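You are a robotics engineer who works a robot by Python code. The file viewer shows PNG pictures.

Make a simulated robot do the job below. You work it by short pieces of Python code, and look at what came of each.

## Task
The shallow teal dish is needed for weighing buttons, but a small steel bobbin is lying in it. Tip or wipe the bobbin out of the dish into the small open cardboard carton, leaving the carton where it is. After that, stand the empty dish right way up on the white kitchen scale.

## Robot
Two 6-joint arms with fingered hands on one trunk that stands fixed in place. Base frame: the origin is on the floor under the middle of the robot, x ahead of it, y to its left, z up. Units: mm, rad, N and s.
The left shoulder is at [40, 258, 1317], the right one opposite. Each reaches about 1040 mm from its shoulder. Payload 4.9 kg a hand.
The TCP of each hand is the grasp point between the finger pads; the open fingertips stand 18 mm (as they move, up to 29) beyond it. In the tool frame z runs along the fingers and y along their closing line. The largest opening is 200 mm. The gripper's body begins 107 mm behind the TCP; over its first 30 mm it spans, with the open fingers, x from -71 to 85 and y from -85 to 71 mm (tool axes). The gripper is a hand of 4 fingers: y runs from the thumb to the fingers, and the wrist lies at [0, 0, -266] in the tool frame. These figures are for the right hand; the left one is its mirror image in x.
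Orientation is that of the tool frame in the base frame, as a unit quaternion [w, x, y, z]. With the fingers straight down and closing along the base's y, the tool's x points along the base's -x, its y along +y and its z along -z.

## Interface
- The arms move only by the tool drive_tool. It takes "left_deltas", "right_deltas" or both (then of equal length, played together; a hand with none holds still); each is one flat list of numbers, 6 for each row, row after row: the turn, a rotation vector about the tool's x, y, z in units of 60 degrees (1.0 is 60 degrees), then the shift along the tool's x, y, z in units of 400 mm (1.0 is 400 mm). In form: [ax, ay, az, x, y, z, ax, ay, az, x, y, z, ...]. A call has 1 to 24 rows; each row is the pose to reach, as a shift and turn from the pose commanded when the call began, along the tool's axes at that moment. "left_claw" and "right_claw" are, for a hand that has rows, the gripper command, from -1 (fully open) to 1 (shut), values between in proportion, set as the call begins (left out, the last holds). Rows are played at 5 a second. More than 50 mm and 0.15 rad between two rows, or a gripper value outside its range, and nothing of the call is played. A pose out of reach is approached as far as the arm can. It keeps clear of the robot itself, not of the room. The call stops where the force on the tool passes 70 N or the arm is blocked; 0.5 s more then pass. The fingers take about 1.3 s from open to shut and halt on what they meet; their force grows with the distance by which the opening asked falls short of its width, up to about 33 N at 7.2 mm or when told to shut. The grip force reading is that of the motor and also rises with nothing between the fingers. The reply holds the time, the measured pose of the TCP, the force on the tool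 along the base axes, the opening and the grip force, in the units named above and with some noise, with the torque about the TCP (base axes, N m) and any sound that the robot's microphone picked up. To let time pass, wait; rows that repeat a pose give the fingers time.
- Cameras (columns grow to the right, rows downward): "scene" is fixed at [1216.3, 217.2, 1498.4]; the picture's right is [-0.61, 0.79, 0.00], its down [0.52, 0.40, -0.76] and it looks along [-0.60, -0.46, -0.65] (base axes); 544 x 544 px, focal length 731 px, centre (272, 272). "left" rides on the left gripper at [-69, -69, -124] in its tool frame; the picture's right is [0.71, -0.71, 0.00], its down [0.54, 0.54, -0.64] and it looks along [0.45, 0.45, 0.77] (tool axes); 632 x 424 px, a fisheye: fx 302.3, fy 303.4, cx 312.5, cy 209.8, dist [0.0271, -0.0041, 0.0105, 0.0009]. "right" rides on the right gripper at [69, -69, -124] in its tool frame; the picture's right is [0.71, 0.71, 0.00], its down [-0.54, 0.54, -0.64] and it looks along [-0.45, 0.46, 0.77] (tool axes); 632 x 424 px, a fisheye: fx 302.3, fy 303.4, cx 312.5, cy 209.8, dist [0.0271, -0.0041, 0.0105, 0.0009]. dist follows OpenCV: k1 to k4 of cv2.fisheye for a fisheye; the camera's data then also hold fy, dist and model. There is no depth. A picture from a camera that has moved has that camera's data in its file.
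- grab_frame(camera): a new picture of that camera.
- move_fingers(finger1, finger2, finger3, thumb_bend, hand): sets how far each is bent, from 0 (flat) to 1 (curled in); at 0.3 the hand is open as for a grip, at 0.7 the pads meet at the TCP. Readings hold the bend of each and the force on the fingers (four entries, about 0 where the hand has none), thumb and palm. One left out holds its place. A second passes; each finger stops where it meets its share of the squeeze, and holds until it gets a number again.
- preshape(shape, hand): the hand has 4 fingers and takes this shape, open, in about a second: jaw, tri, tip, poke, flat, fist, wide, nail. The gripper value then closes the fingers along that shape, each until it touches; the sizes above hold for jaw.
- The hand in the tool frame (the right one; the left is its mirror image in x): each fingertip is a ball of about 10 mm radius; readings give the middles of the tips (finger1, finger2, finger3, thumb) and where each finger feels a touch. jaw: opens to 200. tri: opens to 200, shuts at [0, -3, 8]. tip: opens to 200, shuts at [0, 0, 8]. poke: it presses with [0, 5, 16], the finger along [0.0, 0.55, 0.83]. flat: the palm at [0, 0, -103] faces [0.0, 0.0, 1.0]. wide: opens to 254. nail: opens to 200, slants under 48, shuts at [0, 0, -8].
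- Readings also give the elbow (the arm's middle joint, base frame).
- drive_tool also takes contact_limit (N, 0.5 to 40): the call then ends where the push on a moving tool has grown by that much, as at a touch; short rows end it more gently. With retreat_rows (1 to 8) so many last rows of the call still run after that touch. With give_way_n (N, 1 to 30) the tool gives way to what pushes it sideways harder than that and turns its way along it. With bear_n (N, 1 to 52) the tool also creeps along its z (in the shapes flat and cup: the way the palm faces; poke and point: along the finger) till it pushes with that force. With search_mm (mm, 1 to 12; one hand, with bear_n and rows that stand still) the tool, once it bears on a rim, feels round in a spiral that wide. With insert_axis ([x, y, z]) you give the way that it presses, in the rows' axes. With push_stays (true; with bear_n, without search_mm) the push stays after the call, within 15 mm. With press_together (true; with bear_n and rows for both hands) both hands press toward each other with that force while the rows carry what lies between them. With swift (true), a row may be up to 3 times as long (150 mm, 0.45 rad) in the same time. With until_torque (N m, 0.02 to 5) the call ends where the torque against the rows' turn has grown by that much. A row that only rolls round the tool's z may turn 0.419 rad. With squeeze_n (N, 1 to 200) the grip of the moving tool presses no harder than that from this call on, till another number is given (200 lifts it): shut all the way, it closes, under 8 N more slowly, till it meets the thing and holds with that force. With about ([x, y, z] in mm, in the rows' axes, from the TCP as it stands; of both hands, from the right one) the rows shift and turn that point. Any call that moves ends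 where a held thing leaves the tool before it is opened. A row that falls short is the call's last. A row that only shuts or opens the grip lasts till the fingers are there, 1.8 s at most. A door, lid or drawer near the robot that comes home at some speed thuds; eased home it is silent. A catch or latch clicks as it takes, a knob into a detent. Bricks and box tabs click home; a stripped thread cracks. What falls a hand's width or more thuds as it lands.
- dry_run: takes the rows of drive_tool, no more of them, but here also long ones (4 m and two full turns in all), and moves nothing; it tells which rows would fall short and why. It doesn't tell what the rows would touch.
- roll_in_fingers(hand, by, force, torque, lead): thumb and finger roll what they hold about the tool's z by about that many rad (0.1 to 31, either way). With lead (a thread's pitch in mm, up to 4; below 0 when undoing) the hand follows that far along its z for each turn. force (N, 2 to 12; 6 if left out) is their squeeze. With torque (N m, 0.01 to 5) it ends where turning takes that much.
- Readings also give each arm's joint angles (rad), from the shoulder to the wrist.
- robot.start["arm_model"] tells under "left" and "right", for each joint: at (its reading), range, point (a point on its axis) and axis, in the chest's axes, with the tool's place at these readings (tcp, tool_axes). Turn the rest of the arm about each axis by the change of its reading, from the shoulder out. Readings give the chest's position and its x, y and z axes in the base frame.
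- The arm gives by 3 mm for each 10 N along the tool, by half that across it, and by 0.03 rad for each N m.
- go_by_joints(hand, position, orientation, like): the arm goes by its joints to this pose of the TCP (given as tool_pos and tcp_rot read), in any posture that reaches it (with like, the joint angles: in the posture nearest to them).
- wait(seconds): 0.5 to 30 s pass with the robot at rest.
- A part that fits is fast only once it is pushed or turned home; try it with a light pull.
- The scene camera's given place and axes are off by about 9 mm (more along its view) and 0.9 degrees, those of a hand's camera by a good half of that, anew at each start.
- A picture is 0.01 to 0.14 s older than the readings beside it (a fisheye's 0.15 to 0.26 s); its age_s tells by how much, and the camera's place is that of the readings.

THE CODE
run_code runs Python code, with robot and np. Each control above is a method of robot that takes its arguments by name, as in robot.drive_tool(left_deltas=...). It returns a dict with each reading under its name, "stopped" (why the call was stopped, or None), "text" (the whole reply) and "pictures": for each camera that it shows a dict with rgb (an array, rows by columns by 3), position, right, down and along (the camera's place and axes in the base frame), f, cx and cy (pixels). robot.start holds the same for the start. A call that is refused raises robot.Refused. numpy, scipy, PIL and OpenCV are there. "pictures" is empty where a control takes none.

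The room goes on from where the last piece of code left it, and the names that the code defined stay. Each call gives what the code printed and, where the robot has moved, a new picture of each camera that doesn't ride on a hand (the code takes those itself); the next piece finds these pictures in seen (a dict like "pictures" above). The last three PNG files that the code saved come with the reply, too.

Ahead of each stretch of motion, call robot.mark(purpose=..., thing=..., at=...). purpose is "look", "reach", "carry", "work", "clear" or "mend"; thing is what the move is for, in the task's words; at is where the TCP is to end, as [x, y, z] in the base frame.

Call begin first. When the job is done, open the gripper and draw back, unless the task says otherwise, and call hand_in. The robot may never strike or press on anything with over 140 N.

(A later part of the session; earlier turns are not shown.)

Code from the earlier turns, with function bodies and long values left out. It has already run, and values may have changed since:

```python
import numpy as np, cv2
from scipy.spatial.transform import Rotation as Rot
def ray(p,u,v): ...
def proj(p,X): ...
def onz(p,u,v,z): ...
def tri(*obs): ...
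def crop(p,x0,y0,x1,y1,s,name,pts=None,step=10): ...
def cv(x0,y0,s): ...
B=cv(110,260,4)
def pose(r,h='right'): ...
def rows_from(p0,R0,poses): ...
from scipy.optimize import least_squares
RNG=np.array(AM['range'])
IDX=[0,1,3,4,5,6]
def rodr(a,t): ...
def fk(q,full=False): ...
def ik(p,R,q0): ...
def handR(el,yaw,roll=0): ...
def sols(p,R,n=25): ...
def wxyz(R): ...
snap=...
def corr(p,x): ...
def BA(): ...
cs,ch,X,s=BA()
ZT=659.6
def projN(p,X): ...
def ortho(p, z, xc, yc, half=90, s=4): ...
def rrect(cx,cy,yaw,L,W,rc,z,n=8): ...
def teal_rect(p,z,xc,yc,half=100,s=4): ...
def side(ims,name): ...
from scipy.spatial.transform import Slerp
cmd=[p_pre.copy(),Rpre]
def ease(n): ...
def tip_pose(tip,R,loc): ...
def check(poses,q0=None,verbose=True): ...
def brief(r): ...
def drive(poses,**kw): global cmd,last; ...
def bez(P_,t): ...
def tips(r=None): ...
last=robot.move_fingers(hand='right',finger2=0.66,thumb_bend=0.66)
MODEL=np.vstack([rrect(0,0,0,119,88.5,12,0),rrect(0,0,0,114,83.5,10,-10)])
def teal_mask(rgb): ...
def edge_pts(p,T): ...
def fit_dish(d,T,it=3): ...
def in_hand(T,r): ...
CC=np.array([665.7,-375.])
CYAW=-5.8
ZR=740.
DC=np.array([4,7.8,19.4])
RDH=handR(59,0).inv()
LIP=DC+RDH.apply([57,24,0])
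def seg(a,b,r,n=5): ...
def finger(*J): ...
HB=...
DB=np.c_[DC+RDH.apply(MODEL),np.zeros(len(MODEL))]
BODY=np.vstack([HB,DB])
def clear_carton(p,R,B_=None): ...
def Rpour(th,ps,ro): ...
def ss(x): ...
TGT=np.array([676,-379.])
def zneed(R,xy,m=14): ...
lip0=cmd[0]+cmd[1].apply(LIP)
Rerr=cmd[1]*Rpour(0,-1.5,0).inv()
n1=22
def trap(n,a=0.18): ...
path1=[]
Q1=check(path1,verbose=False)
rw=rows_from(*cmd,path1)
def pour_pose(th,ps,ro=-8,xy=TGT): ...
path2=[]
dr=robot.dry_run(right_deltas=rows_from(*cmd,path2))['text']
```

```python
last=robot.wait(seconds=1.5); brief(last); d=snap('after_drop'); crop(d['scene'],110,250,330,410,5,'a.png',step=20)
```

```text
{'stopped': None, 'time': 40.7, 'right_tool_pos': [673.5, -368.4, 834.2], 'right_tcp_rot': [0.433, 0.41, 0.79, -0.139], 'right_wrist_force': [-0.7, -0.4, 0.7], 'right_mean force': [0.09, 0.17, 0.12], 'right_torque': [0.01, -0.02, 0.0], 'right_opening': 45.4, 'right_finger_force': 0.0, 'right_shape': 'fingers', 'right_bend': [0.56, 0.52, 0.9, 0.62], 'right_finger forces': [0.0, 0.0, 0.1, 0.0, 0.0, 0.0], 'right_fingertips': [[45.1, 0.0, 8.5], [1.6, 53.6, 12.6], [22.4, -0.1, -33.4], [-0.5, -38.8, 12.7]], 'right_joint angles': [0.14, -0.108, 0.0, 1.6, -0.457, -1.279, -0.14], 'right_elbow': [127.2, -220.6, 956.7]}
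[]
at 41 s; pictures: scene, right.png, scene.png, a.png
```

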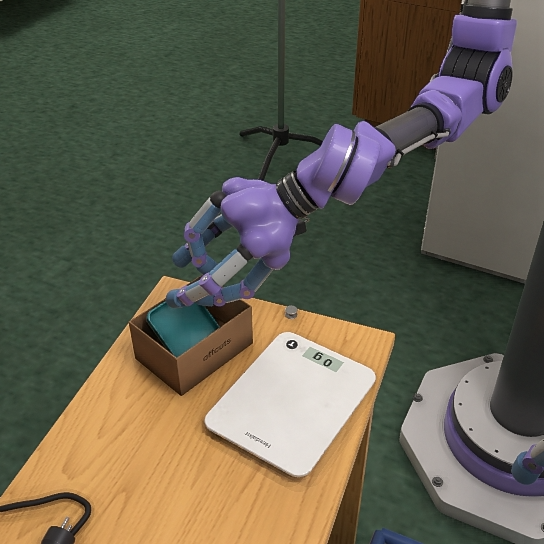

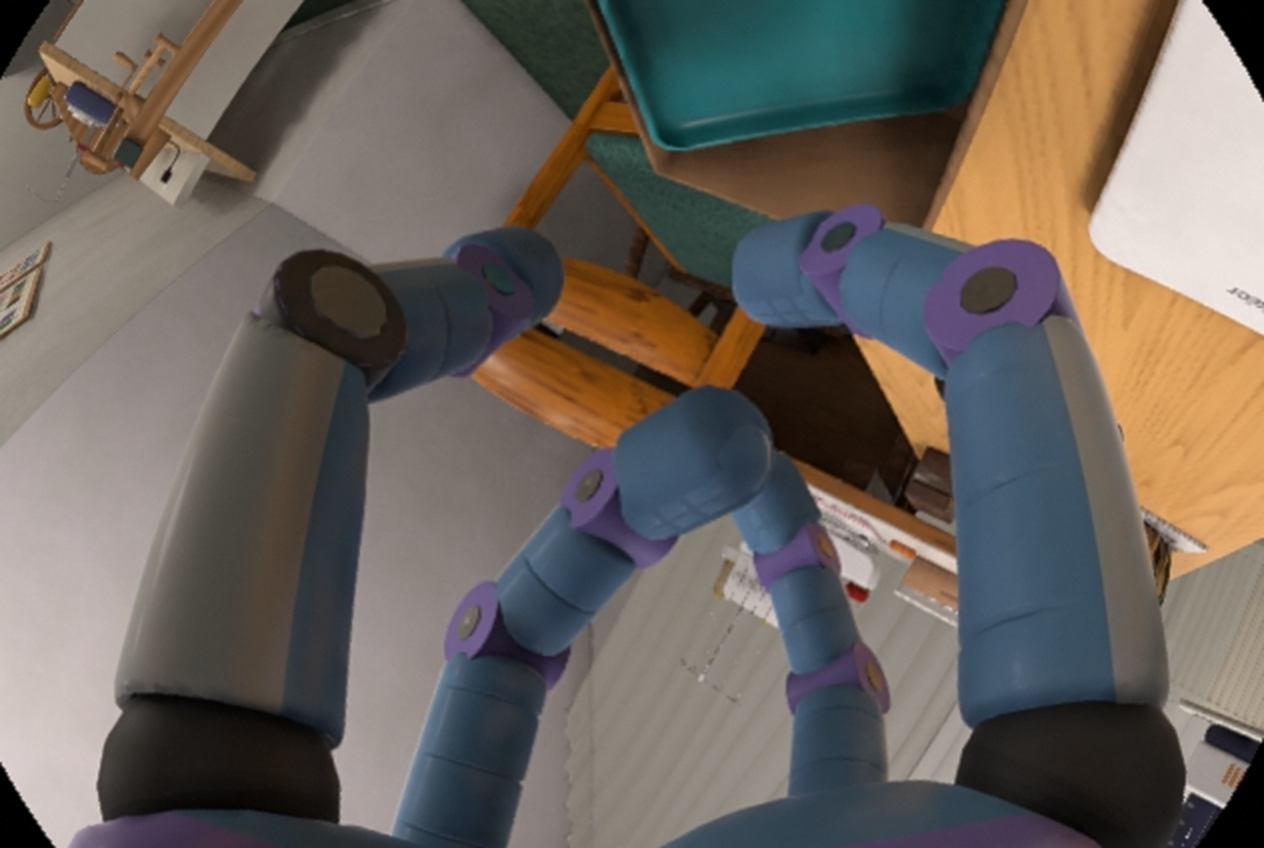

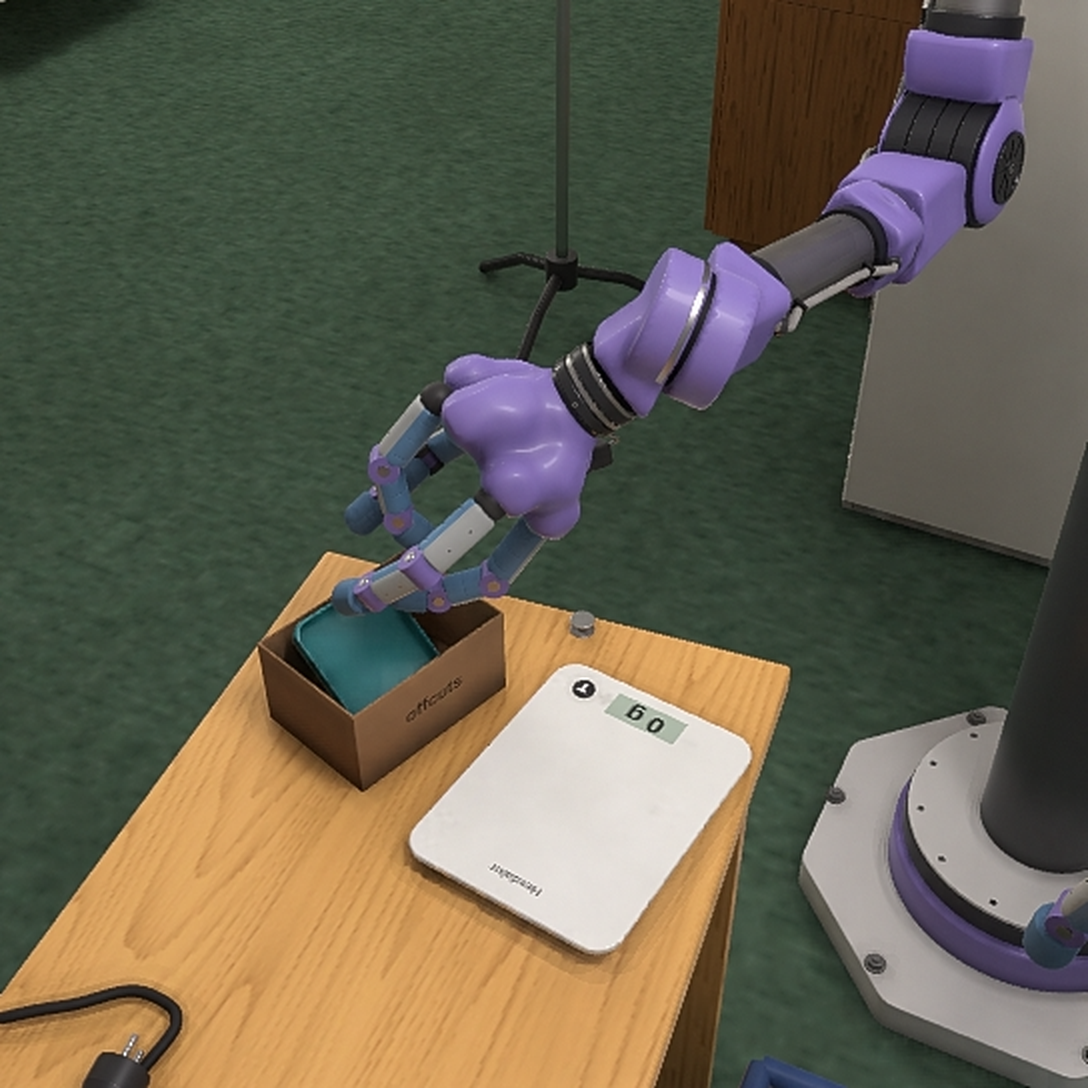

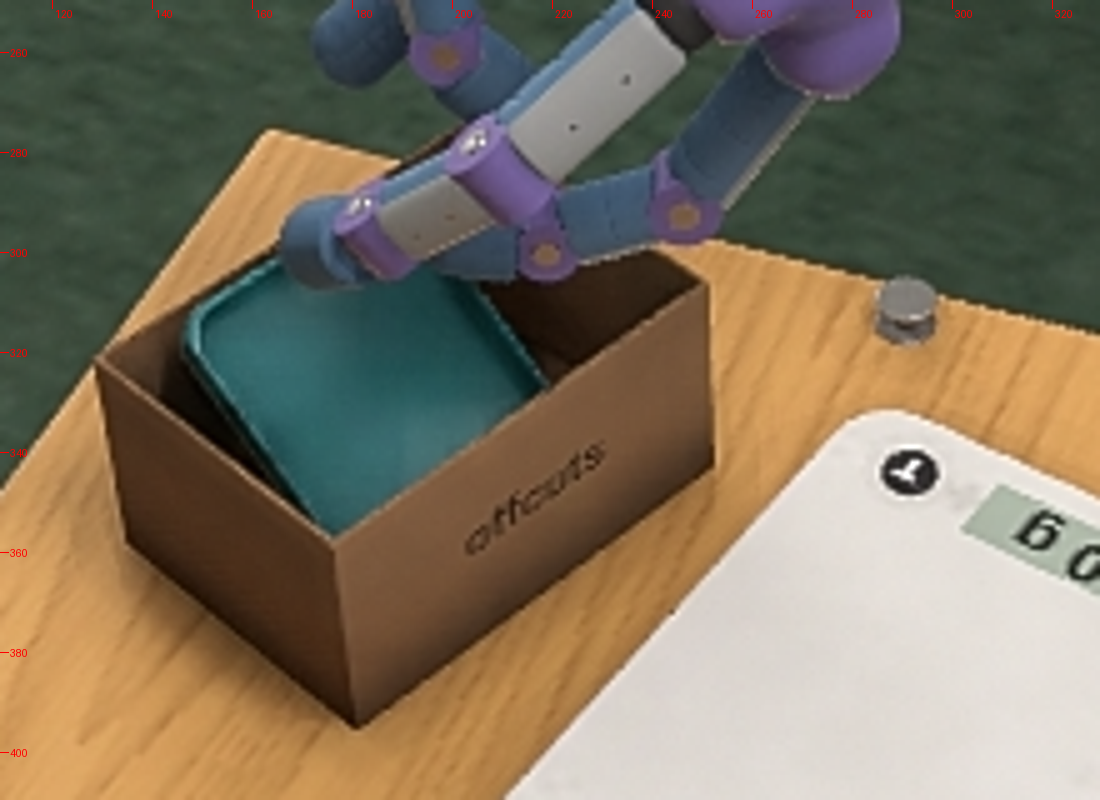

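```python
Sd=corr(d['scene'],cs); Rd_=corr(d['right'],ch); J=cv(110,250,5)
print('bobbin',onz(Sd,*J(906,298),ZT+11.7).round(1),'earlier',onz(Sd,265,324,ZT+10).round(1))
print('table edge',[onz(Sd,*uv,ZT).round(1) for uv in [J(270,130),J(730,241),J(860,277),J(1095,334),B(1140,294)]])
print('upper corner',tri((Sd,*J(187,320)),(Rd_,331,74)))
T0_=(np.array([668,-380,706.]),Rot.from_euler('ZYX',[84,35,0],degrees=True))
crop(d['scene'],120,270,260,400,8,'a.png',pts=projN(Sd,T0_[1].apply(MODEL)+T0_[0]))
crop(d['right'],280,0,530,125,5,'b.png',pts=projN(Rd_,T0_[1].apply(MODEL)+T0_[0]))
```

```text
bobbin [ 509.5 -302.7  671.3] earlier [ 560.8 -315.7  669.6]
table edge [array([ 566.1, -536.3,  659.6]), array([ 513.1, -373.5,  659.6]), array([ 500.6, -328.1,  659.6]), array([ 475.5, -250.8,  659.6]), array([ 443.1, -145.8,  659.6])]
upper corner (array([ 708.5, -420.4,  743.2]), [0.5, 0.5])
at 41 s; pictures: a.png, b.png
```

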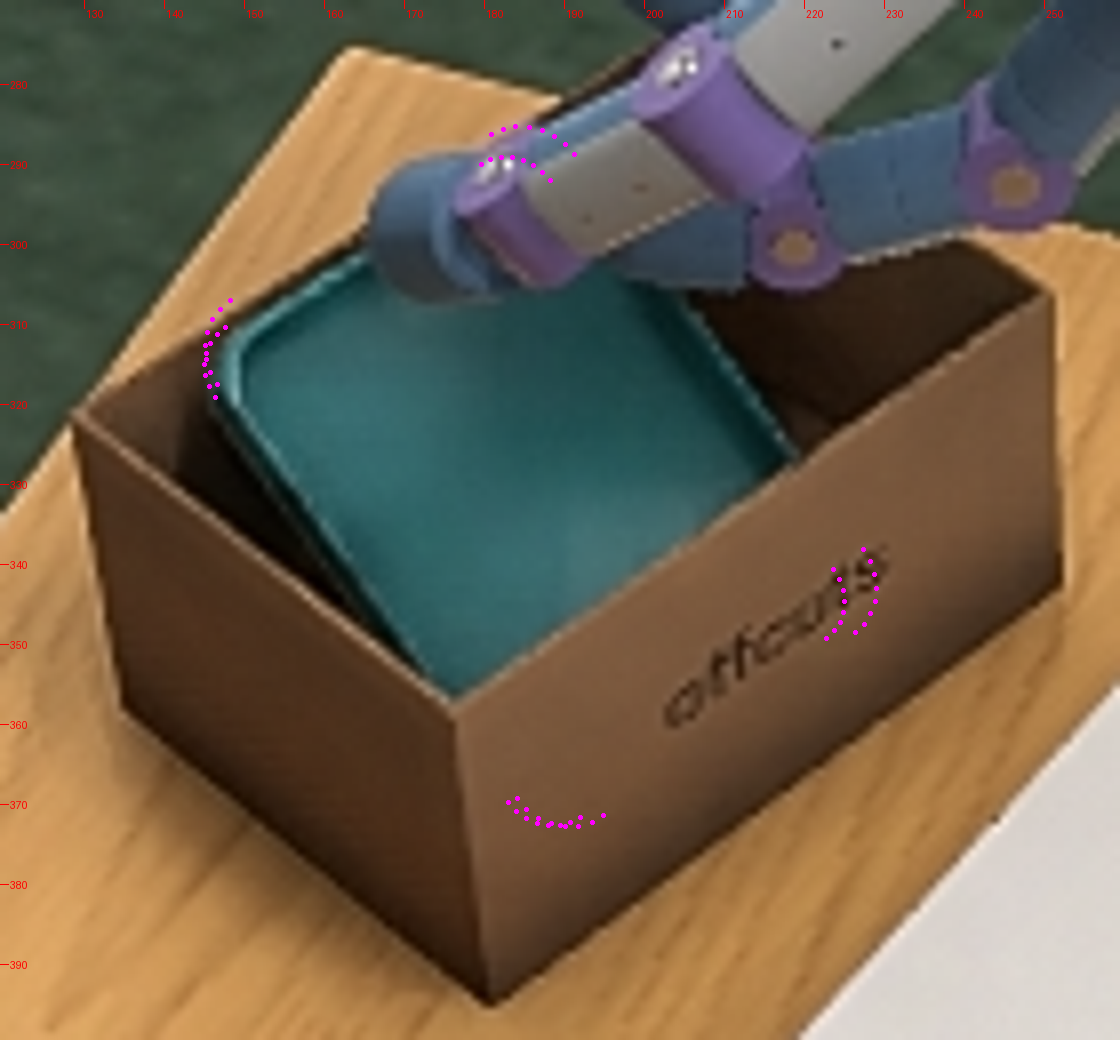

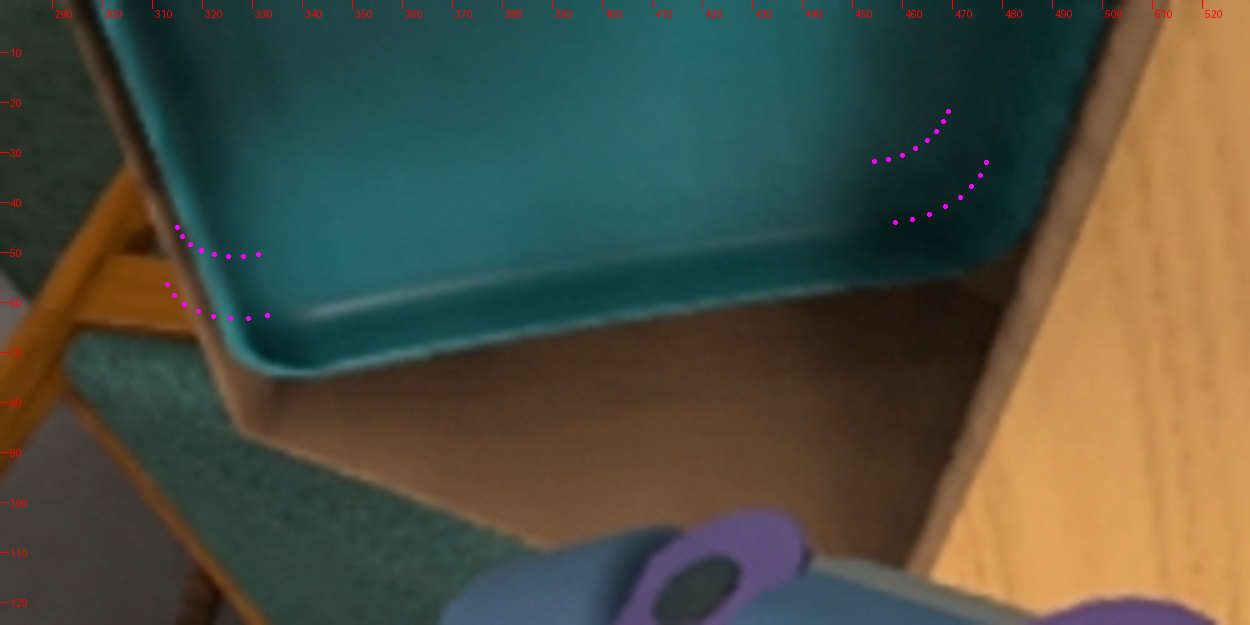

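```python
K1=cv(280,0,5);K2=cv(120,270,8)
RIM=rrect(0,0,0,119,88.5,12,0,n=10)
def fit_rim(sets,T,prior=None):
    def f(x):
        R=T[1]*Rot.from_rotvec(x[3:]); res=[x[:3]/60,x[3:]/1.]
        for p,e in sets:
            hull=cv2.convexHull(projN(p,R.apply(RIM)+T[0]+x[:3]).astype(np.float32))
            res.append([cv2.pointPolygonTest(hull,(float(u),float(v)),True) for u,v in e])
        if prior: res.append(prior(T[0]+x[:3],R))
        return np.concatenate(res)
    st=np.array([.1,.1,.1,.002,.002,.002])
    s=least_squares(f,np.zeros(6),jac=lambda x:np.array([(f(x+st*e)-f(x-st*e))/(2*st@e) for e in np.eye(6)]).T,loss='soft_l1',x_scale=st)
    T2=(T[0]+s.x[:3],T[1]*Rot.from_rotvec(s.x[3:]))
    print('rms',np.sqrt(np.mean(s.fun**2)).round(2),T2[0].round(1),T2[1].as_euler('ZYX',degrees=True).round(1)); return T2
eh=[K1(*c) for c in [(100,8),(150,140),(200,275),(228,340),(255,370),(300,378),(400,362),(500,343),(700,307),(850,286),(960,274),(1000,262),(1025,240)]]
es=[K2(*c) for c in [(222,345),(240,315),(300,282),(350,255),(222,385),(300,500),(400,640),(690,305),(740,375),(795,455)]]
Tin=fit_rim([(Rd_,eh),(Sd,es)],T0_)
def incarton(W): return Rot.from_euler('z',-CYAW,degrees=True).apply(np.asarray(W)-[*CC,0])
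Wd=incarton(Tin[1].apply(MODEL)+Tin[0]); print('dish in carton frame min',Wd.min(0).round(1),'max',Wd.max(0).round(1))
print(incarton(Tin[0]).round(1))
for nm,l in [('up rim',(-59.5,0,0)),('up bottom',(-57,0,-10)),('low rim',(59.5,0,0)),('low bottom',(57,0,-10)),('up+',(-48,44,0)),('up-',(-48,-44,0)),('lo+',(48,44,0)),('lo-',(48,-44,0))]: print(nm,incarton(Tin[1].apply(l)+Tin[0]).round(1))
print('carton corners',[incarton(onz(Sd,*K2(*c),739)).round(1) for c in [(73,410),(455,712),(1053,292)]],incarton(tri((Sd,*K2(73,410)),(Rd_,*K1(242,432)))[0]).round(1))
crop(d['scene'],120,270,260,400,8,'a.png',pts=projN(Sd,Tin[1].apply(MODEL)+Tin[0]))
crop(d['right'],280,0,530,125,5,'b.png',pts=projN(Rd_,Tin[1].apply(MODEL)+Tin[0]))
```

```text
rms 0.52 [ 673.4 -369.9  709.5] [83.7 36.2  0.6]
dish in carton frame min [-37.4 -46.5 667.5] max [ 51.7  54.3 744.9]
[  7.2   5.8 709.5]
up rim [  6.7 -42.2 744.6]
up bottom [  6.6 -46.1 735.1]
low rim [  7.6  53.9 674.3]
low bottom [  7.4  45.9 667.7]
up+ [-37.2 -32.2 738.2]
up- [ 50.8 -33.5 737.5]
lo+ [-36.5  45.2 681.5]
lo- [ 51.5  43.9 680.8]
carton corners [array([ 72.7, -52.8, 739. ]), array([ 73.8,  55.3, 739. ]), array([-73.4,  55.9, 739. ])] [ 73.5 -51.1 740.3]
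at 41 s; pictures: a.png, b.png
```

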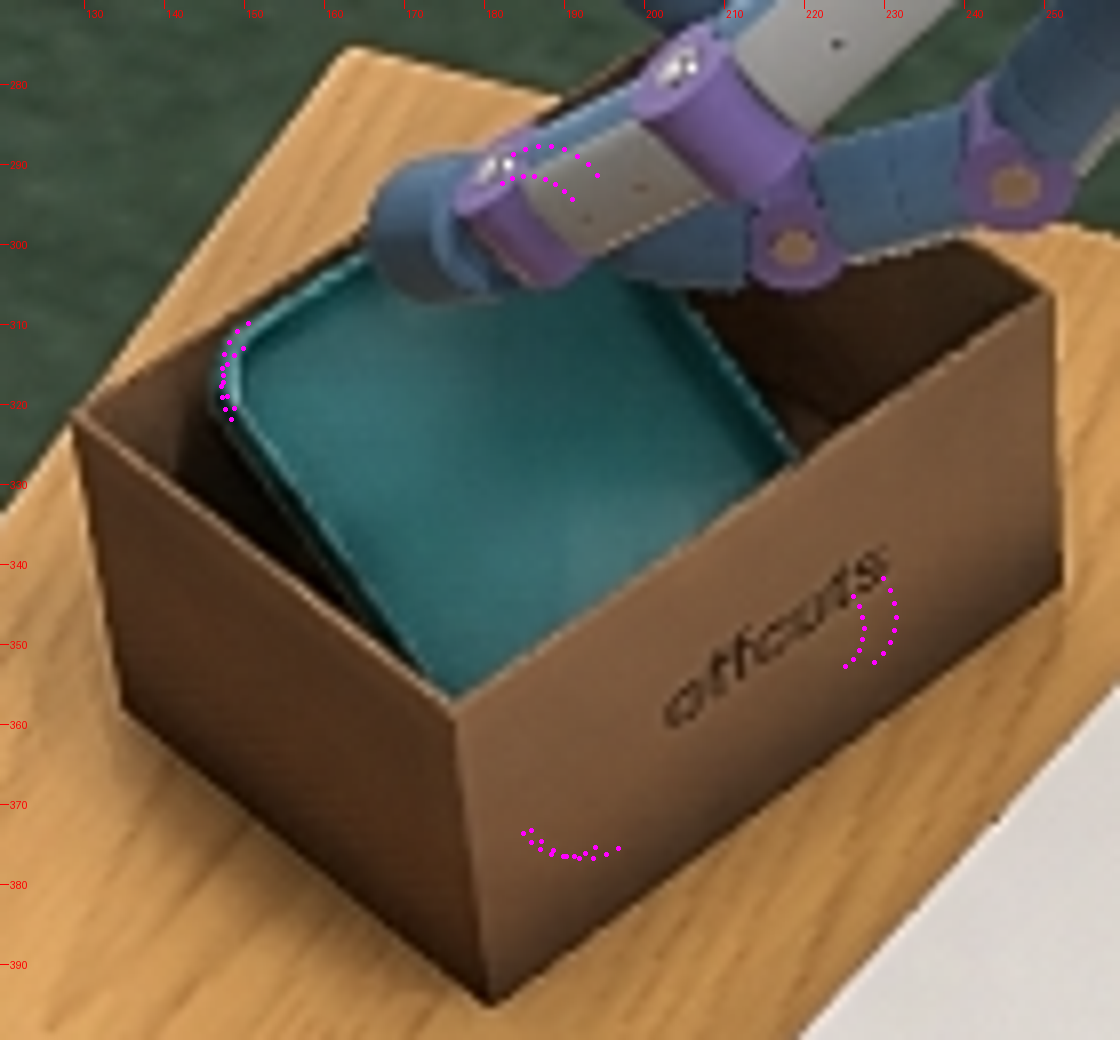

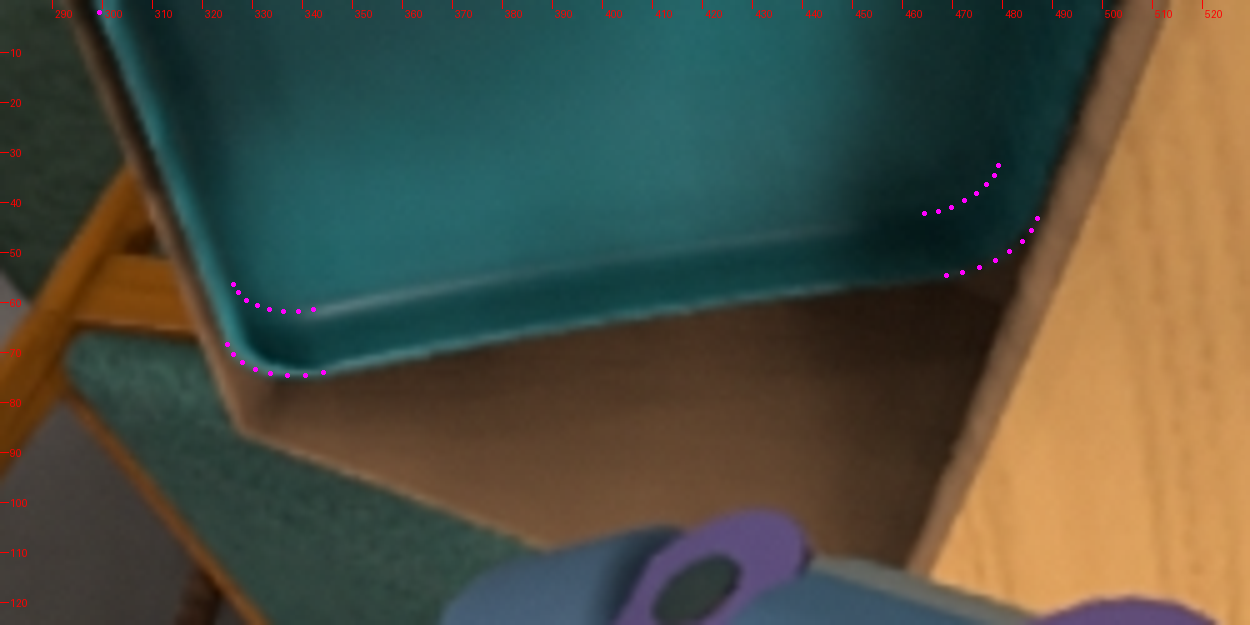

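```python
AL=robot.start['arm_model']['left']
qL_at=np.array(AL['at']); AXL=np.array(AL['axis'],float); PTL=np.array(AL['point'],float)+[0,0,1317.4]
for i in IDX: AXL[i]/=np.linalg.norm(AXL[i])
T0L=np.array(AL['tcp'])+[0,0,1317.4]; RT0L=Rot.from_matrix(np.array(AL['tool_axes']).T).as_matrix()
def fkL(q,full=False):
    R=np.eye(3);t=np.zeros(3);J={}
    for i in IDX:
        J[i]=R@PTL[i]+t
        Ri=rodr(AXL[i],q[i]-qL_at[i]); t=t+R@(PTL[i]-Ri@PTL[i]); R=R@Ri
    out=(R@T0L+t,Rot.from_matrix(R@RT0L))
    return out+(J,) if full else out
def ikL(p,R,q0):
    q=np.array(q0,float)
    def f(x):
        q[IDX]=x; pp,RR=fkL(q); return np.r_[pp-p,300*(RR*R.inv()).as_rotvec()]
    lo=RNG[IDX,0].copy(); lo[2]=0.1
    s=least_squares(f,np.clip(q[IDX],lo+1e-4,RNG[IDX,1]-1e-4),bounds=(lo,RNG[IDX,1]))
    q[IDX]=s.x; return q.copy(),float(np.linalg.norm(s.fun))
for tip in [(533,-296,674),(502,-305,674)]:
  for q2 in (-0.39,-0.37):
    for q4 in (0.2,0.35,0.5,0.65):
        best=None
        for q1 in np.arange(0,1.2,0.01):
            w=fkL(np.array([q1,q2,0,q4,0,0,0]),True)[2][5]; dd=np.linalg.norm(w-tip)
            if dd<=295 and (best is None or w[2]>best[1][2]): best=(q1,w,dd)
        mn=min(np.linalg.norm(fkL(np.array([q1,q2,0,q4,0,0,0]),True)[2][5]-tip) for q1 in np.arange(0,1.2,0.02))
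        print(tip,q2,q4,'min dist',round(mn),None if best is None else (round(best[0],2),best[1].round()))
```

```text
(533, -296, 674) -0.39 0.2 min dist 278 (np.float64(0.67), array([544., -34., 809.]))
(533, -296, 674) -0.39 0.35 min dist 283 (np.float64(0.57), array([535., -30., 802.]))
(533, -296, 674) -0.39 0.5 min dist 291 (np.float64(0.43), array([501., -22., 778.]))
(533, -296, 674) -0.39 0.65 min dist 305 None
(533, -296, 674) -0.37 0.2 min dist 290 (np.float64(0.61), array([516., -20., 775.]))
(533, -296, 674) -0.37 0.35 min dist 294 (np.float64(0.48), array([489., -16., 754.]))
(533, -296, 674) -0.37 0.5 min dist 303 None
(533, -296, 674) -0.37 0.65 min dist 315 None
(502, -305, 674) -0.39 0.2 min dist 281 (np.float64(0.63), array([524., -34., 789.]))
(502, -305, 674) -0.39 0.35 min dist 286 (np.float64(0.52), array([508., -30., 778.]))
(502, -305, 674) -0.39 0.5 min dist 294 (np.float64(0.37), array([468., -22., 751.]))
(502, -305, 674) -0.39 0.65 min dist 307 None
(502, -305, 674) -0.37 0.2 min dist 293 (np.float64(0.55), array([483., -20., 747.]))
(502, -305, 674) -0.37 0.35 min dist 298 None
(502, -305, 674) -0.37 0.5 min dist 306 None
(502, -305, 674) -0.37 0.65 min dist 318 None
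at 41 s; pictures: none, as the robot has not moved
```

```python
ZT=660.5
BOB=np.array([509.5,-302.7]); BT=np.array([497.,-222.]); pdir=(BT-BOB)/np.linalg.norm(BT-BOB); pyaw=np.degrees(np.arctan2(pdir[1],pdir[0])); print(pyaw)
PV=np.array([0,0,8.]); Rp=handR(70,pyaw)
t0=cmd[0]+cmd[1].apply(PV); t1=np.r_[BOB-pdir*30,ZT+55]
sl=Slerp([0,1],Rot.concatenate([cmd[1],Rp]))
pathA=[tip_pose(bez([t0,(580,-350,850),t1+[0,0,110],t1],t),sl(min(1,t*1.15)),PV) for t in trap(15,0.25)]
HBc=np.array(finger((56,0,-106),(78,0,-49),(67,0,-12),(45,0,8.5))+finger((-56,0,-106),(-42,0,-47),(-5,0,-27),(22,0,-33))
  +finger((0,56,-106),(0,58,-43),(0,34,-9),(0,14,8))+finger((0,-56,-106),(0,-58,-43),(0,-34,-9),(0,-14,8))
  +[(52*np.cos(a),52*np.sin(a),z,22) for a in np.arange(8)*np.pi/4 for z in(-122,-145)]+[(72,-72,-132,24)]+seg((0,0,-170),(0,0,-266),45)+[(0,0,-266,70)])
print([round(clear_carton(*x,HBc)[0]) for x in pathA],clear_carton(*tip_pose(np.r_[BOB-pdir*30,ZT+13],Rp,PV),HBc))
QA=check(pathA)
dr=robot.dry_run(right_deltas=rows_from(*cmd,pathA))['text']; print(dr)
if dr.startswith('every row') and min(clear_carton(*x,HBc)[0] for x in pathA)>12:
    robot.mark(purpose='mend',thing='bobbin',at=[float(x) for x in pathA[-1][0]])
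    last=robot.move_fingers(hand='right',finger2=0.68,thumb_bend=0.68)
    drive(pathA)
    print(tips()); d=snap('over_bobbin')
```

```text
98.80483960677881
[37, 42, 50, 56, 61, 67, 74, 71, 65, 59, 48, 36, 27, 20, 18] (np.float64(6.243580909042237), np.float64(661.0))
[ 670. -367.  835.] step 3.7 0.019 d 581.0 [ 0.14 -0.11  1.62 -0.44 -1.3  -0.14] 0.0
[ 660. -364.  837.] step 10.7 0.056 d 570.0 [ 0.13 -0.11  1.66 -0.35 -1.37 -0.14] 0.0
[ 644. -361.  840.] step 16.9 0.093 d 555.0 [ 0.13 -0.09  1.71 -0.21 -1.5  -0.12] 0.0
[ 622. -356.  842.] step 21.9 0.128 d 538.0 [ 0.13 -0.06  1.78 -0.02 -1.68 -0.04] 0.0
[ 601. -352.  842.] step 21.6 0.138 d 526.0 [ 0.13 -0.01  1.82  0.21 -1.88  0.07] 0.0
[ 582. -348.  839.] step 19.8 0.138 d 520.0 [ 0.14  0.06  1.84  0.47 -2.05  0.23] 0.0
[ 565. -344.  833.] step 18.4 0.138 d 520.0 [ 0.15  0.13  1.84  0.72 -2.19  0.39] 0.0
[ 550. -341.  824.] step 17.6 0.138 d 526.0 [ 0.15  0.21  1.82  0.97 -2.27  0.54] 0.0
[ 538. -339.  812.] step 17.7 0.138 d 538.0 [ 0.16  0.29  1.77  1.18 -2.3   0.64] 0.0
[ 528. -337.  796.] step 18.8 0.138 d 557.0 [ 0.16  0.35  1.7   1.34 -2.28  0.69] 0.0
[ 521. -336.  776.] step 20.9 0.138 d 583.0 [ 0.17  0.39  1.61  1.46 -2.23  0.68] 0.0
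[ 517. -336.  755.] step 21.7 0.088 d 605.0 [ 0.18  0.4   1.52  1.51 -2.18  0.64] 0.0
[ 515. -335.  738.] step 17.3 0.0 d 613.0 [ 0.17  0.39  1.48  1.46 -2.13  0.59] 0.0
[ 515. -335.  727.] step 11.1 0.0 d 619.0 [ 0.17  0.38  1.46  1.44 -2.1   0.55] 0.0
[ 515. -335.  723.] step 3.7 0.0 d 621.0 [ 0.17  0.38  1.45  1.43 -2.09  0.54] 0.0
every row is in reach
right fingertips at the last pose, as now bent (base frame): [[507.0, -289.0, 731.0], [567.0, -321.0, 712.0], [513.0, -325.0, 762.0], [475.0, -335.0, 712.0]]
{'stopped': None, 'time': 45.4, 'right_tool_pos': [513.8, -332.8, 723.6], 'right_tcp_rot': [-0.135, 0.643, 0.745, 0.115], 'right_wrist_force': [1.1, 0.2, 0.1], 'right_torque': [0.02, 0.02, 0.0], 'right_opening': 32.3, 'right_finger_force': 0.0, 'right_shape': 'fingers', 'right_bend': [0.56, 0.68, 0.9, 0.68], 'right_finger forces': [0.0, 0.1, 0.1, 0.0, 0.0, 0.1], 'right_fingertips': [[45.1, 0.0, 8.5], [0.0, 15.2, 8.5], [22.4, -0.1, -33.4], [0.0, -14.9, 7.6]], 'right_joint angles': [0.168, 0.377, 0.0, 1.449, 1.436, -2.089, 0.552], 'right_elbow': [129.0, -397.3, 980.3]}
["right joints allow a turn about the tool's z of: [2.443, -3.491]"]
[[ 507.2 -288.1  731.4]
 [ 528.4 -327.6  715.6]
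 [ 512.4 -323.6  762.7]
 [ 498.7 -332.4  716.5]]
at 45 s; pictures: scene, right.png, scene.png
```

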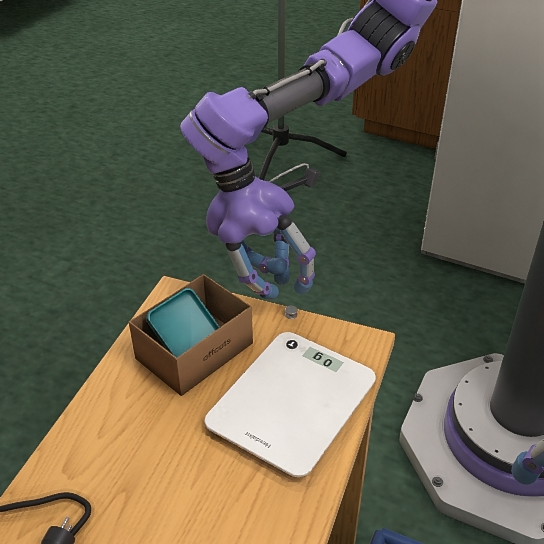

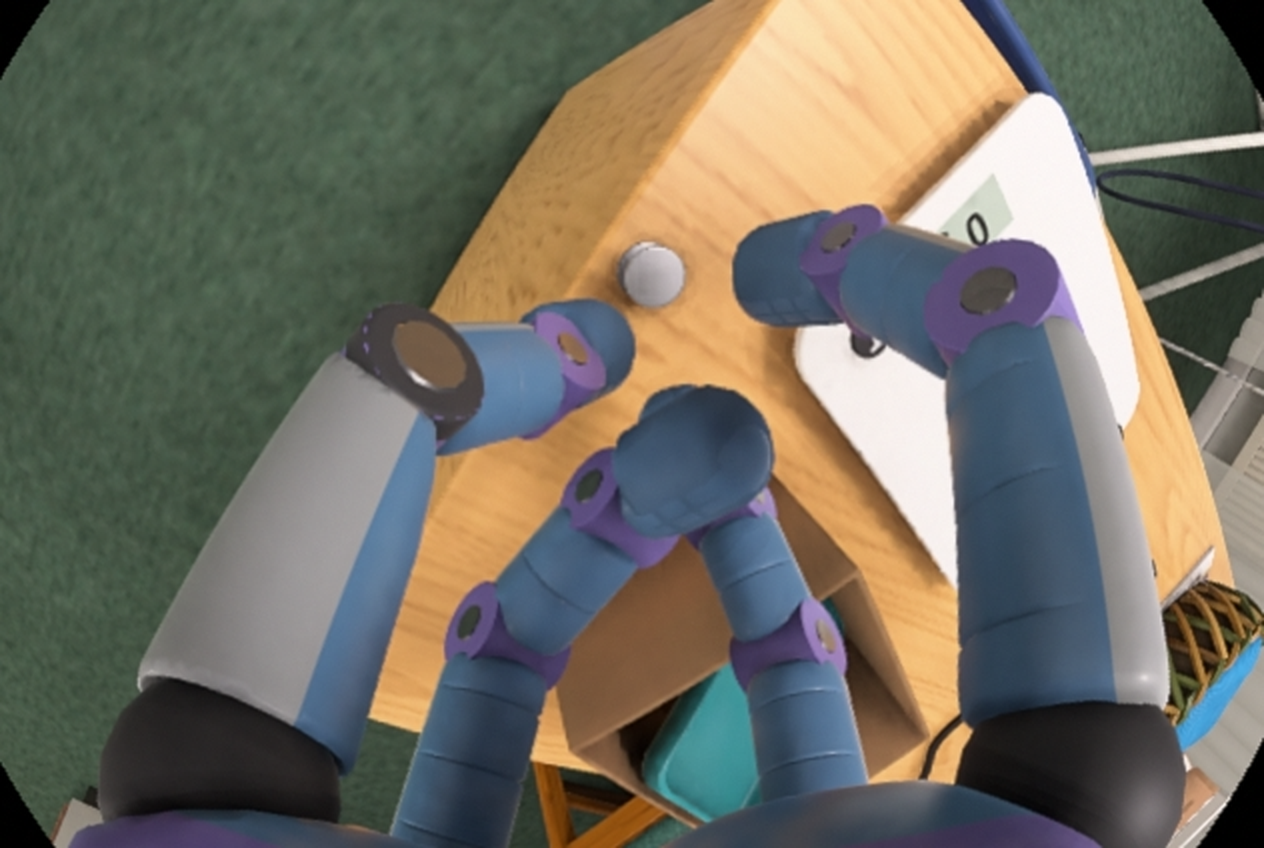

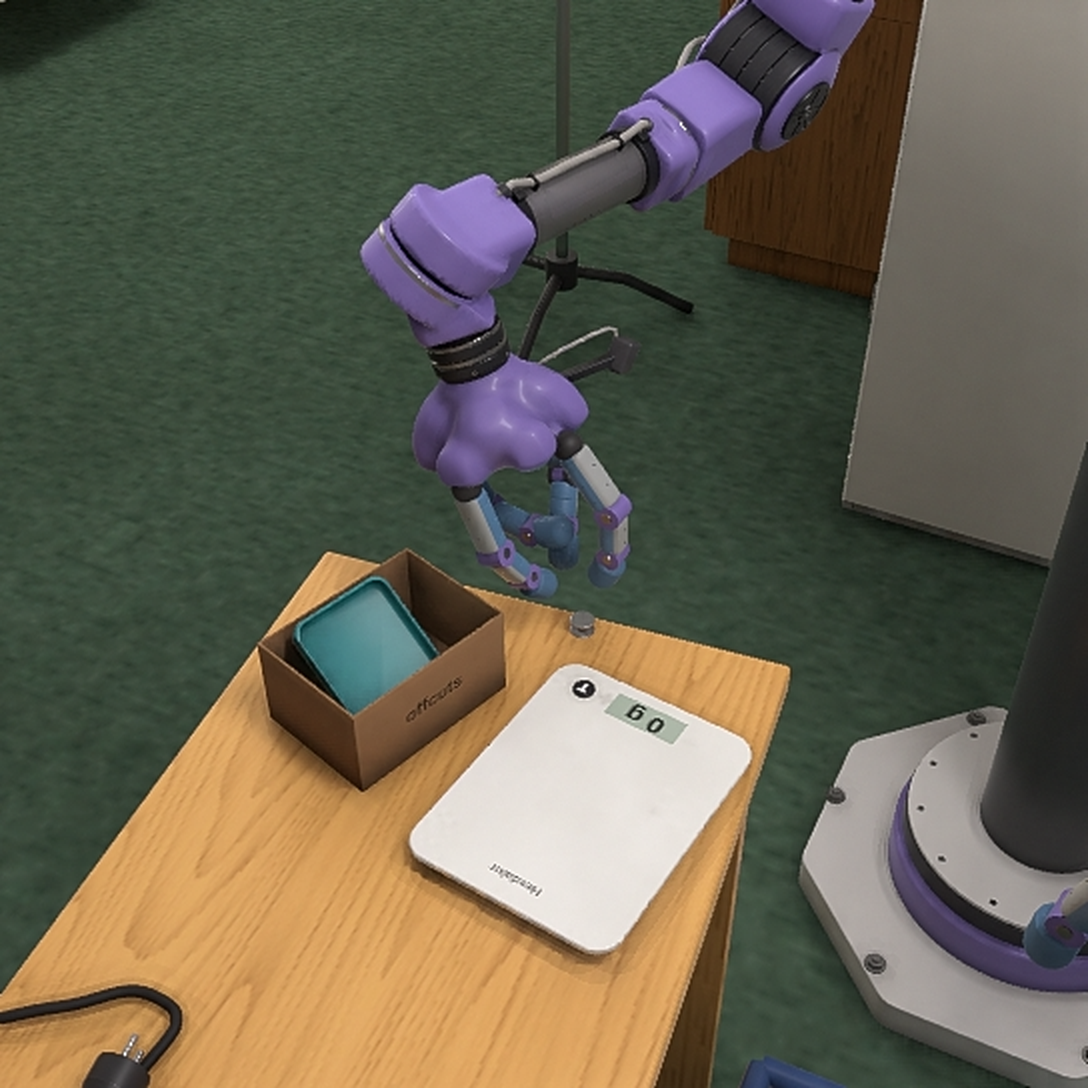

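```python
Ra=corr(d['right'],ch);Sa=corr(d['scene'],cs)
crop(d['right'],250,0,420,200,6,'a.png')
crop(d['scene'],120,265,330,400,6,'b.png')
print('bobbin',tri((Ra,326.6,138.2),(Sa,*J(906,298))))
print('zero',tri((Ra,488,114.2),(Sa,*B(871,411))))
for el,yw,ln in [(70,98.8,0),(75,98.8,0),(72,90,0),(72,90,3),(72,95,4)]:
    R=Rot.from_rotvec(-np.radians(ln)*np.r_[pdir,0])*handR(el,yw)
    print(el,yw,ln,np.round(clear_carton(*tip_pose(np.r_[BOB-pdir*26,ZT+13],R,PV),HBc),1))
```

```text
bobbin (array([ 509.4, -302.1,  671.5]), [0.6, 0.6])
zero (array([ 574.2, -186.1,  677.8]), [0.5, 0.5])
70 98.8 0 [  7.3 661. ]
75 98.8 0 [  8.7 661. ]
72 90 0 [  9.4 661. ]
72 90 3 [ 11.9 660.3]
72 95 4 [ 12.1 660. ]
at 45 s; pictures: a.png, b.png
```

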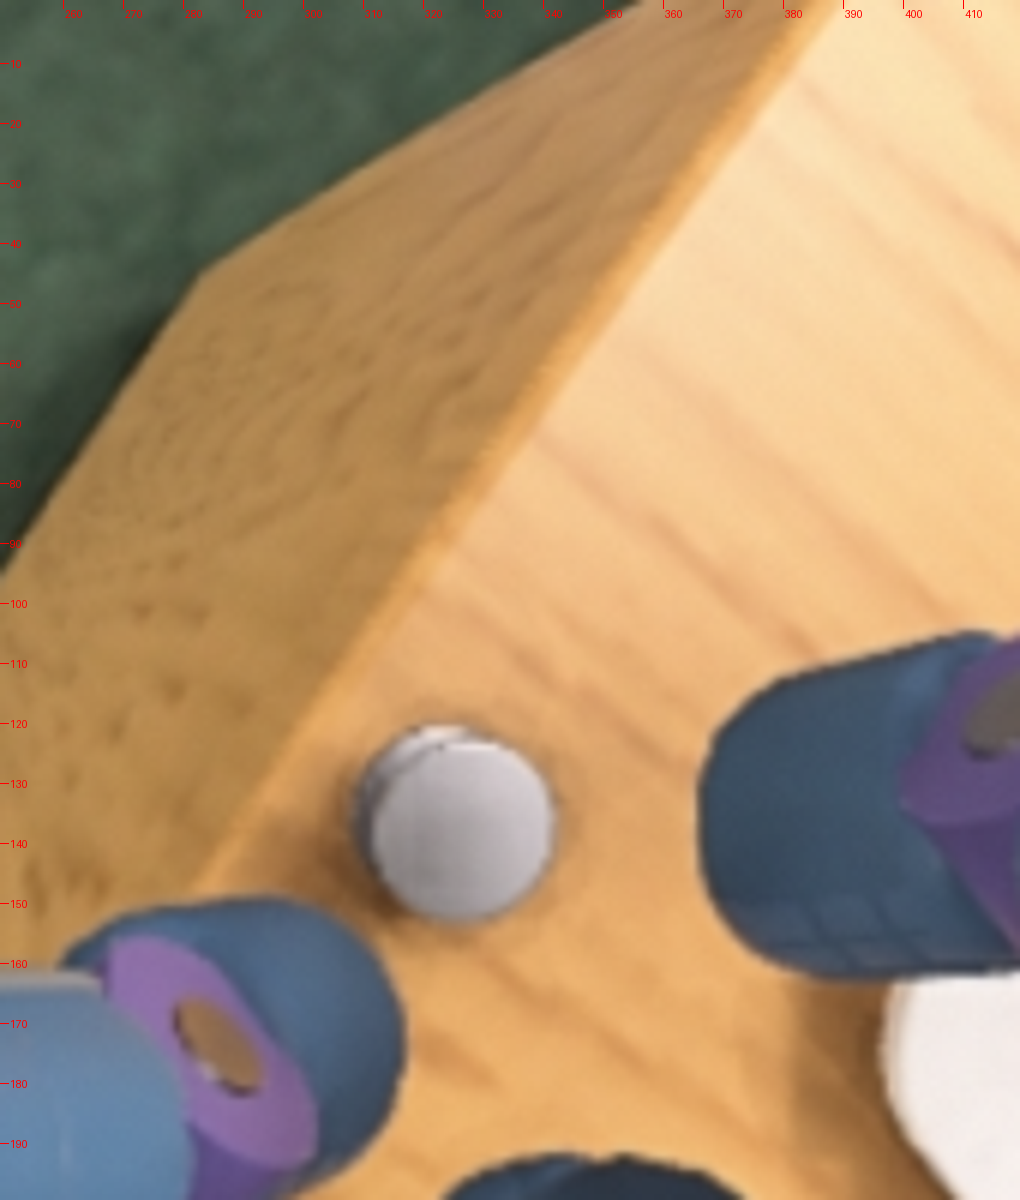

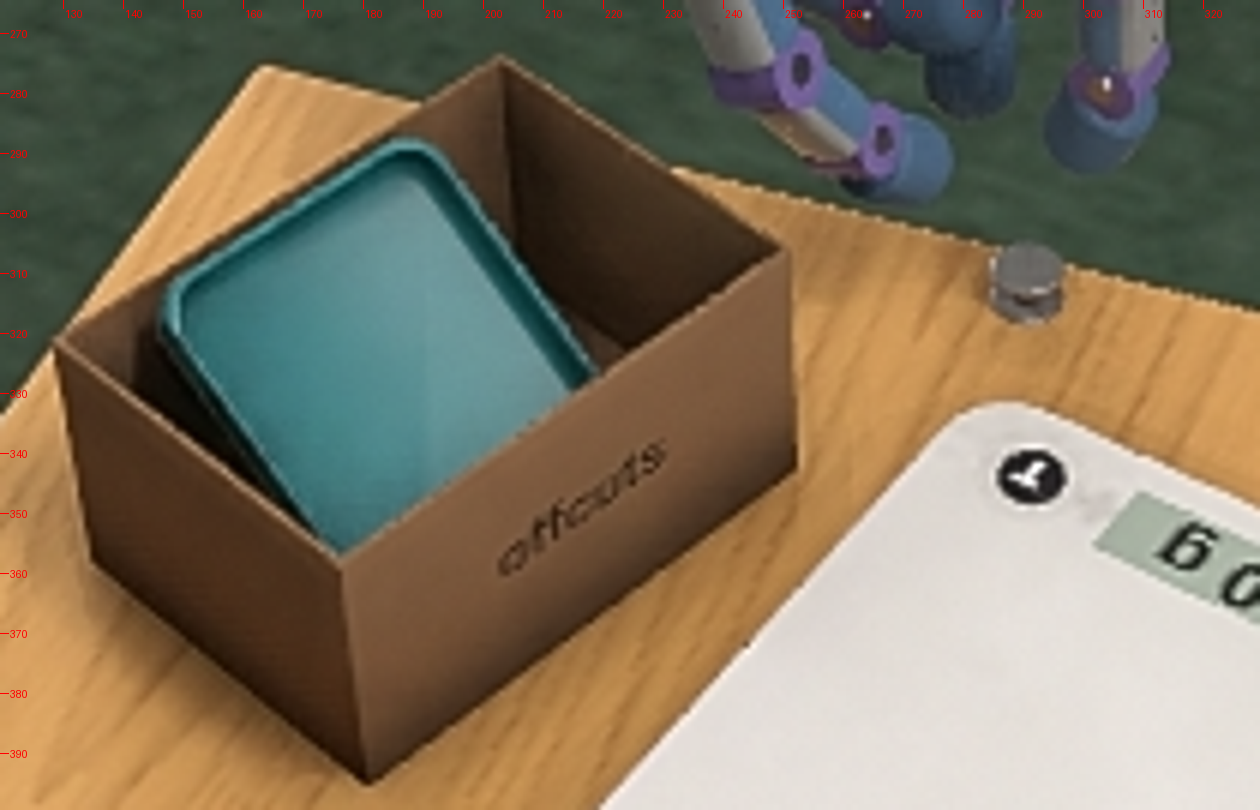

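```python
BOB=np.array([509.4,-302.1]); BT=np.array([497.,-218.]); pdir=(BT-BOB)/np.linalg.norm(BT-BOB)
Rp2=Rot.from_rotvec(-np.radians(1.5)*np.r_[pdir,0])*handR(73,94)
t0=cmd[0]+cmd[1].apply(PV); ta=np.r_[BOB-pdir*24,672.8]; tb=np.r_[BT-pdir*13.7,672.8]
sl=Slerp([0,1],Rot.concatenate([cmd[1],Rp2]))
pathB=[tip_pose(t0+(ta-t0)*t,sl(min(1,1.3*t)),PV) for t in ease(6)]+[tip_pose(ta+(tb-ta)*t,Rp2,PV) for t in trap(14,0.25)]
print([round(clear_carton(*x,HBc)[0]) for x in pathB])
dr=robot.dry_run(right_deltas=rows_from(*cmd,pathB))['text']; print(dr)
if dr.startswith('every row'):
    robot.mark(purpose='mend',thing='bobbin',at=[float(x) for x in pathB[-1][0]])
    drive(pathB)
    print(tips()); d=snap('pushed')
```

```text
[16, 12, 10, 11, 11, 11, 11, 12, 14, 16, 18, 21, 26, 32, 38, 45, 52, 53, 54, 54]
every row is in reach
right fingertips at the last pose, as now bent (base frame): [[496.0, -187.0, 687.0], [514.0, -229.0, 673.0], [497.0, -222.0, 720.0], [484.0, -231.0, 674.0]]
{'stopped': None, 'time': 49.7, 'right_tool_pos': [499.6, -233.0, 682.5], 'right_tcp_rot': [-0.103, 0.674, 0.723, 0.113], 'right_wrist_force': [-0.2, -0.3, 0.3], 'right_torque': [-0.04, 0.0, 0.01], 'right_opening': 32.3, 'right_finger_force': 0.0, 'right_shape': 'fingers', 'right_bend': [0.56, 0.68, 0.9, 0.68], 'right_finger forces': [0.0, 0.1, 0.0, 0.1, 0.0, 0.0], 'right_fingertips': [[45.1, 0.0, 8.5], [0.0, 15.2, 8.5], [22.4, -0.1, -33.4], [0.0, -14.9, 7.6]], 'right_joint angles': [0.073, 0.133, 0.0, 1.543, 1.086, -1.967, 0.585], 'right_elbow': [97.6, -307.7, 950.1]}
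["right joints allow a turn about the tool's z of: [2.269, -3.491]"]
[[ 496.4 -187.5  688. ]
 [ 514.8 -229.4  674.8]
 [ 497.8 -221.8  721.1]
 [ 484.8 -231.7  674.9]]
at 50 s; pictures: scene, right.png, scene.png
```

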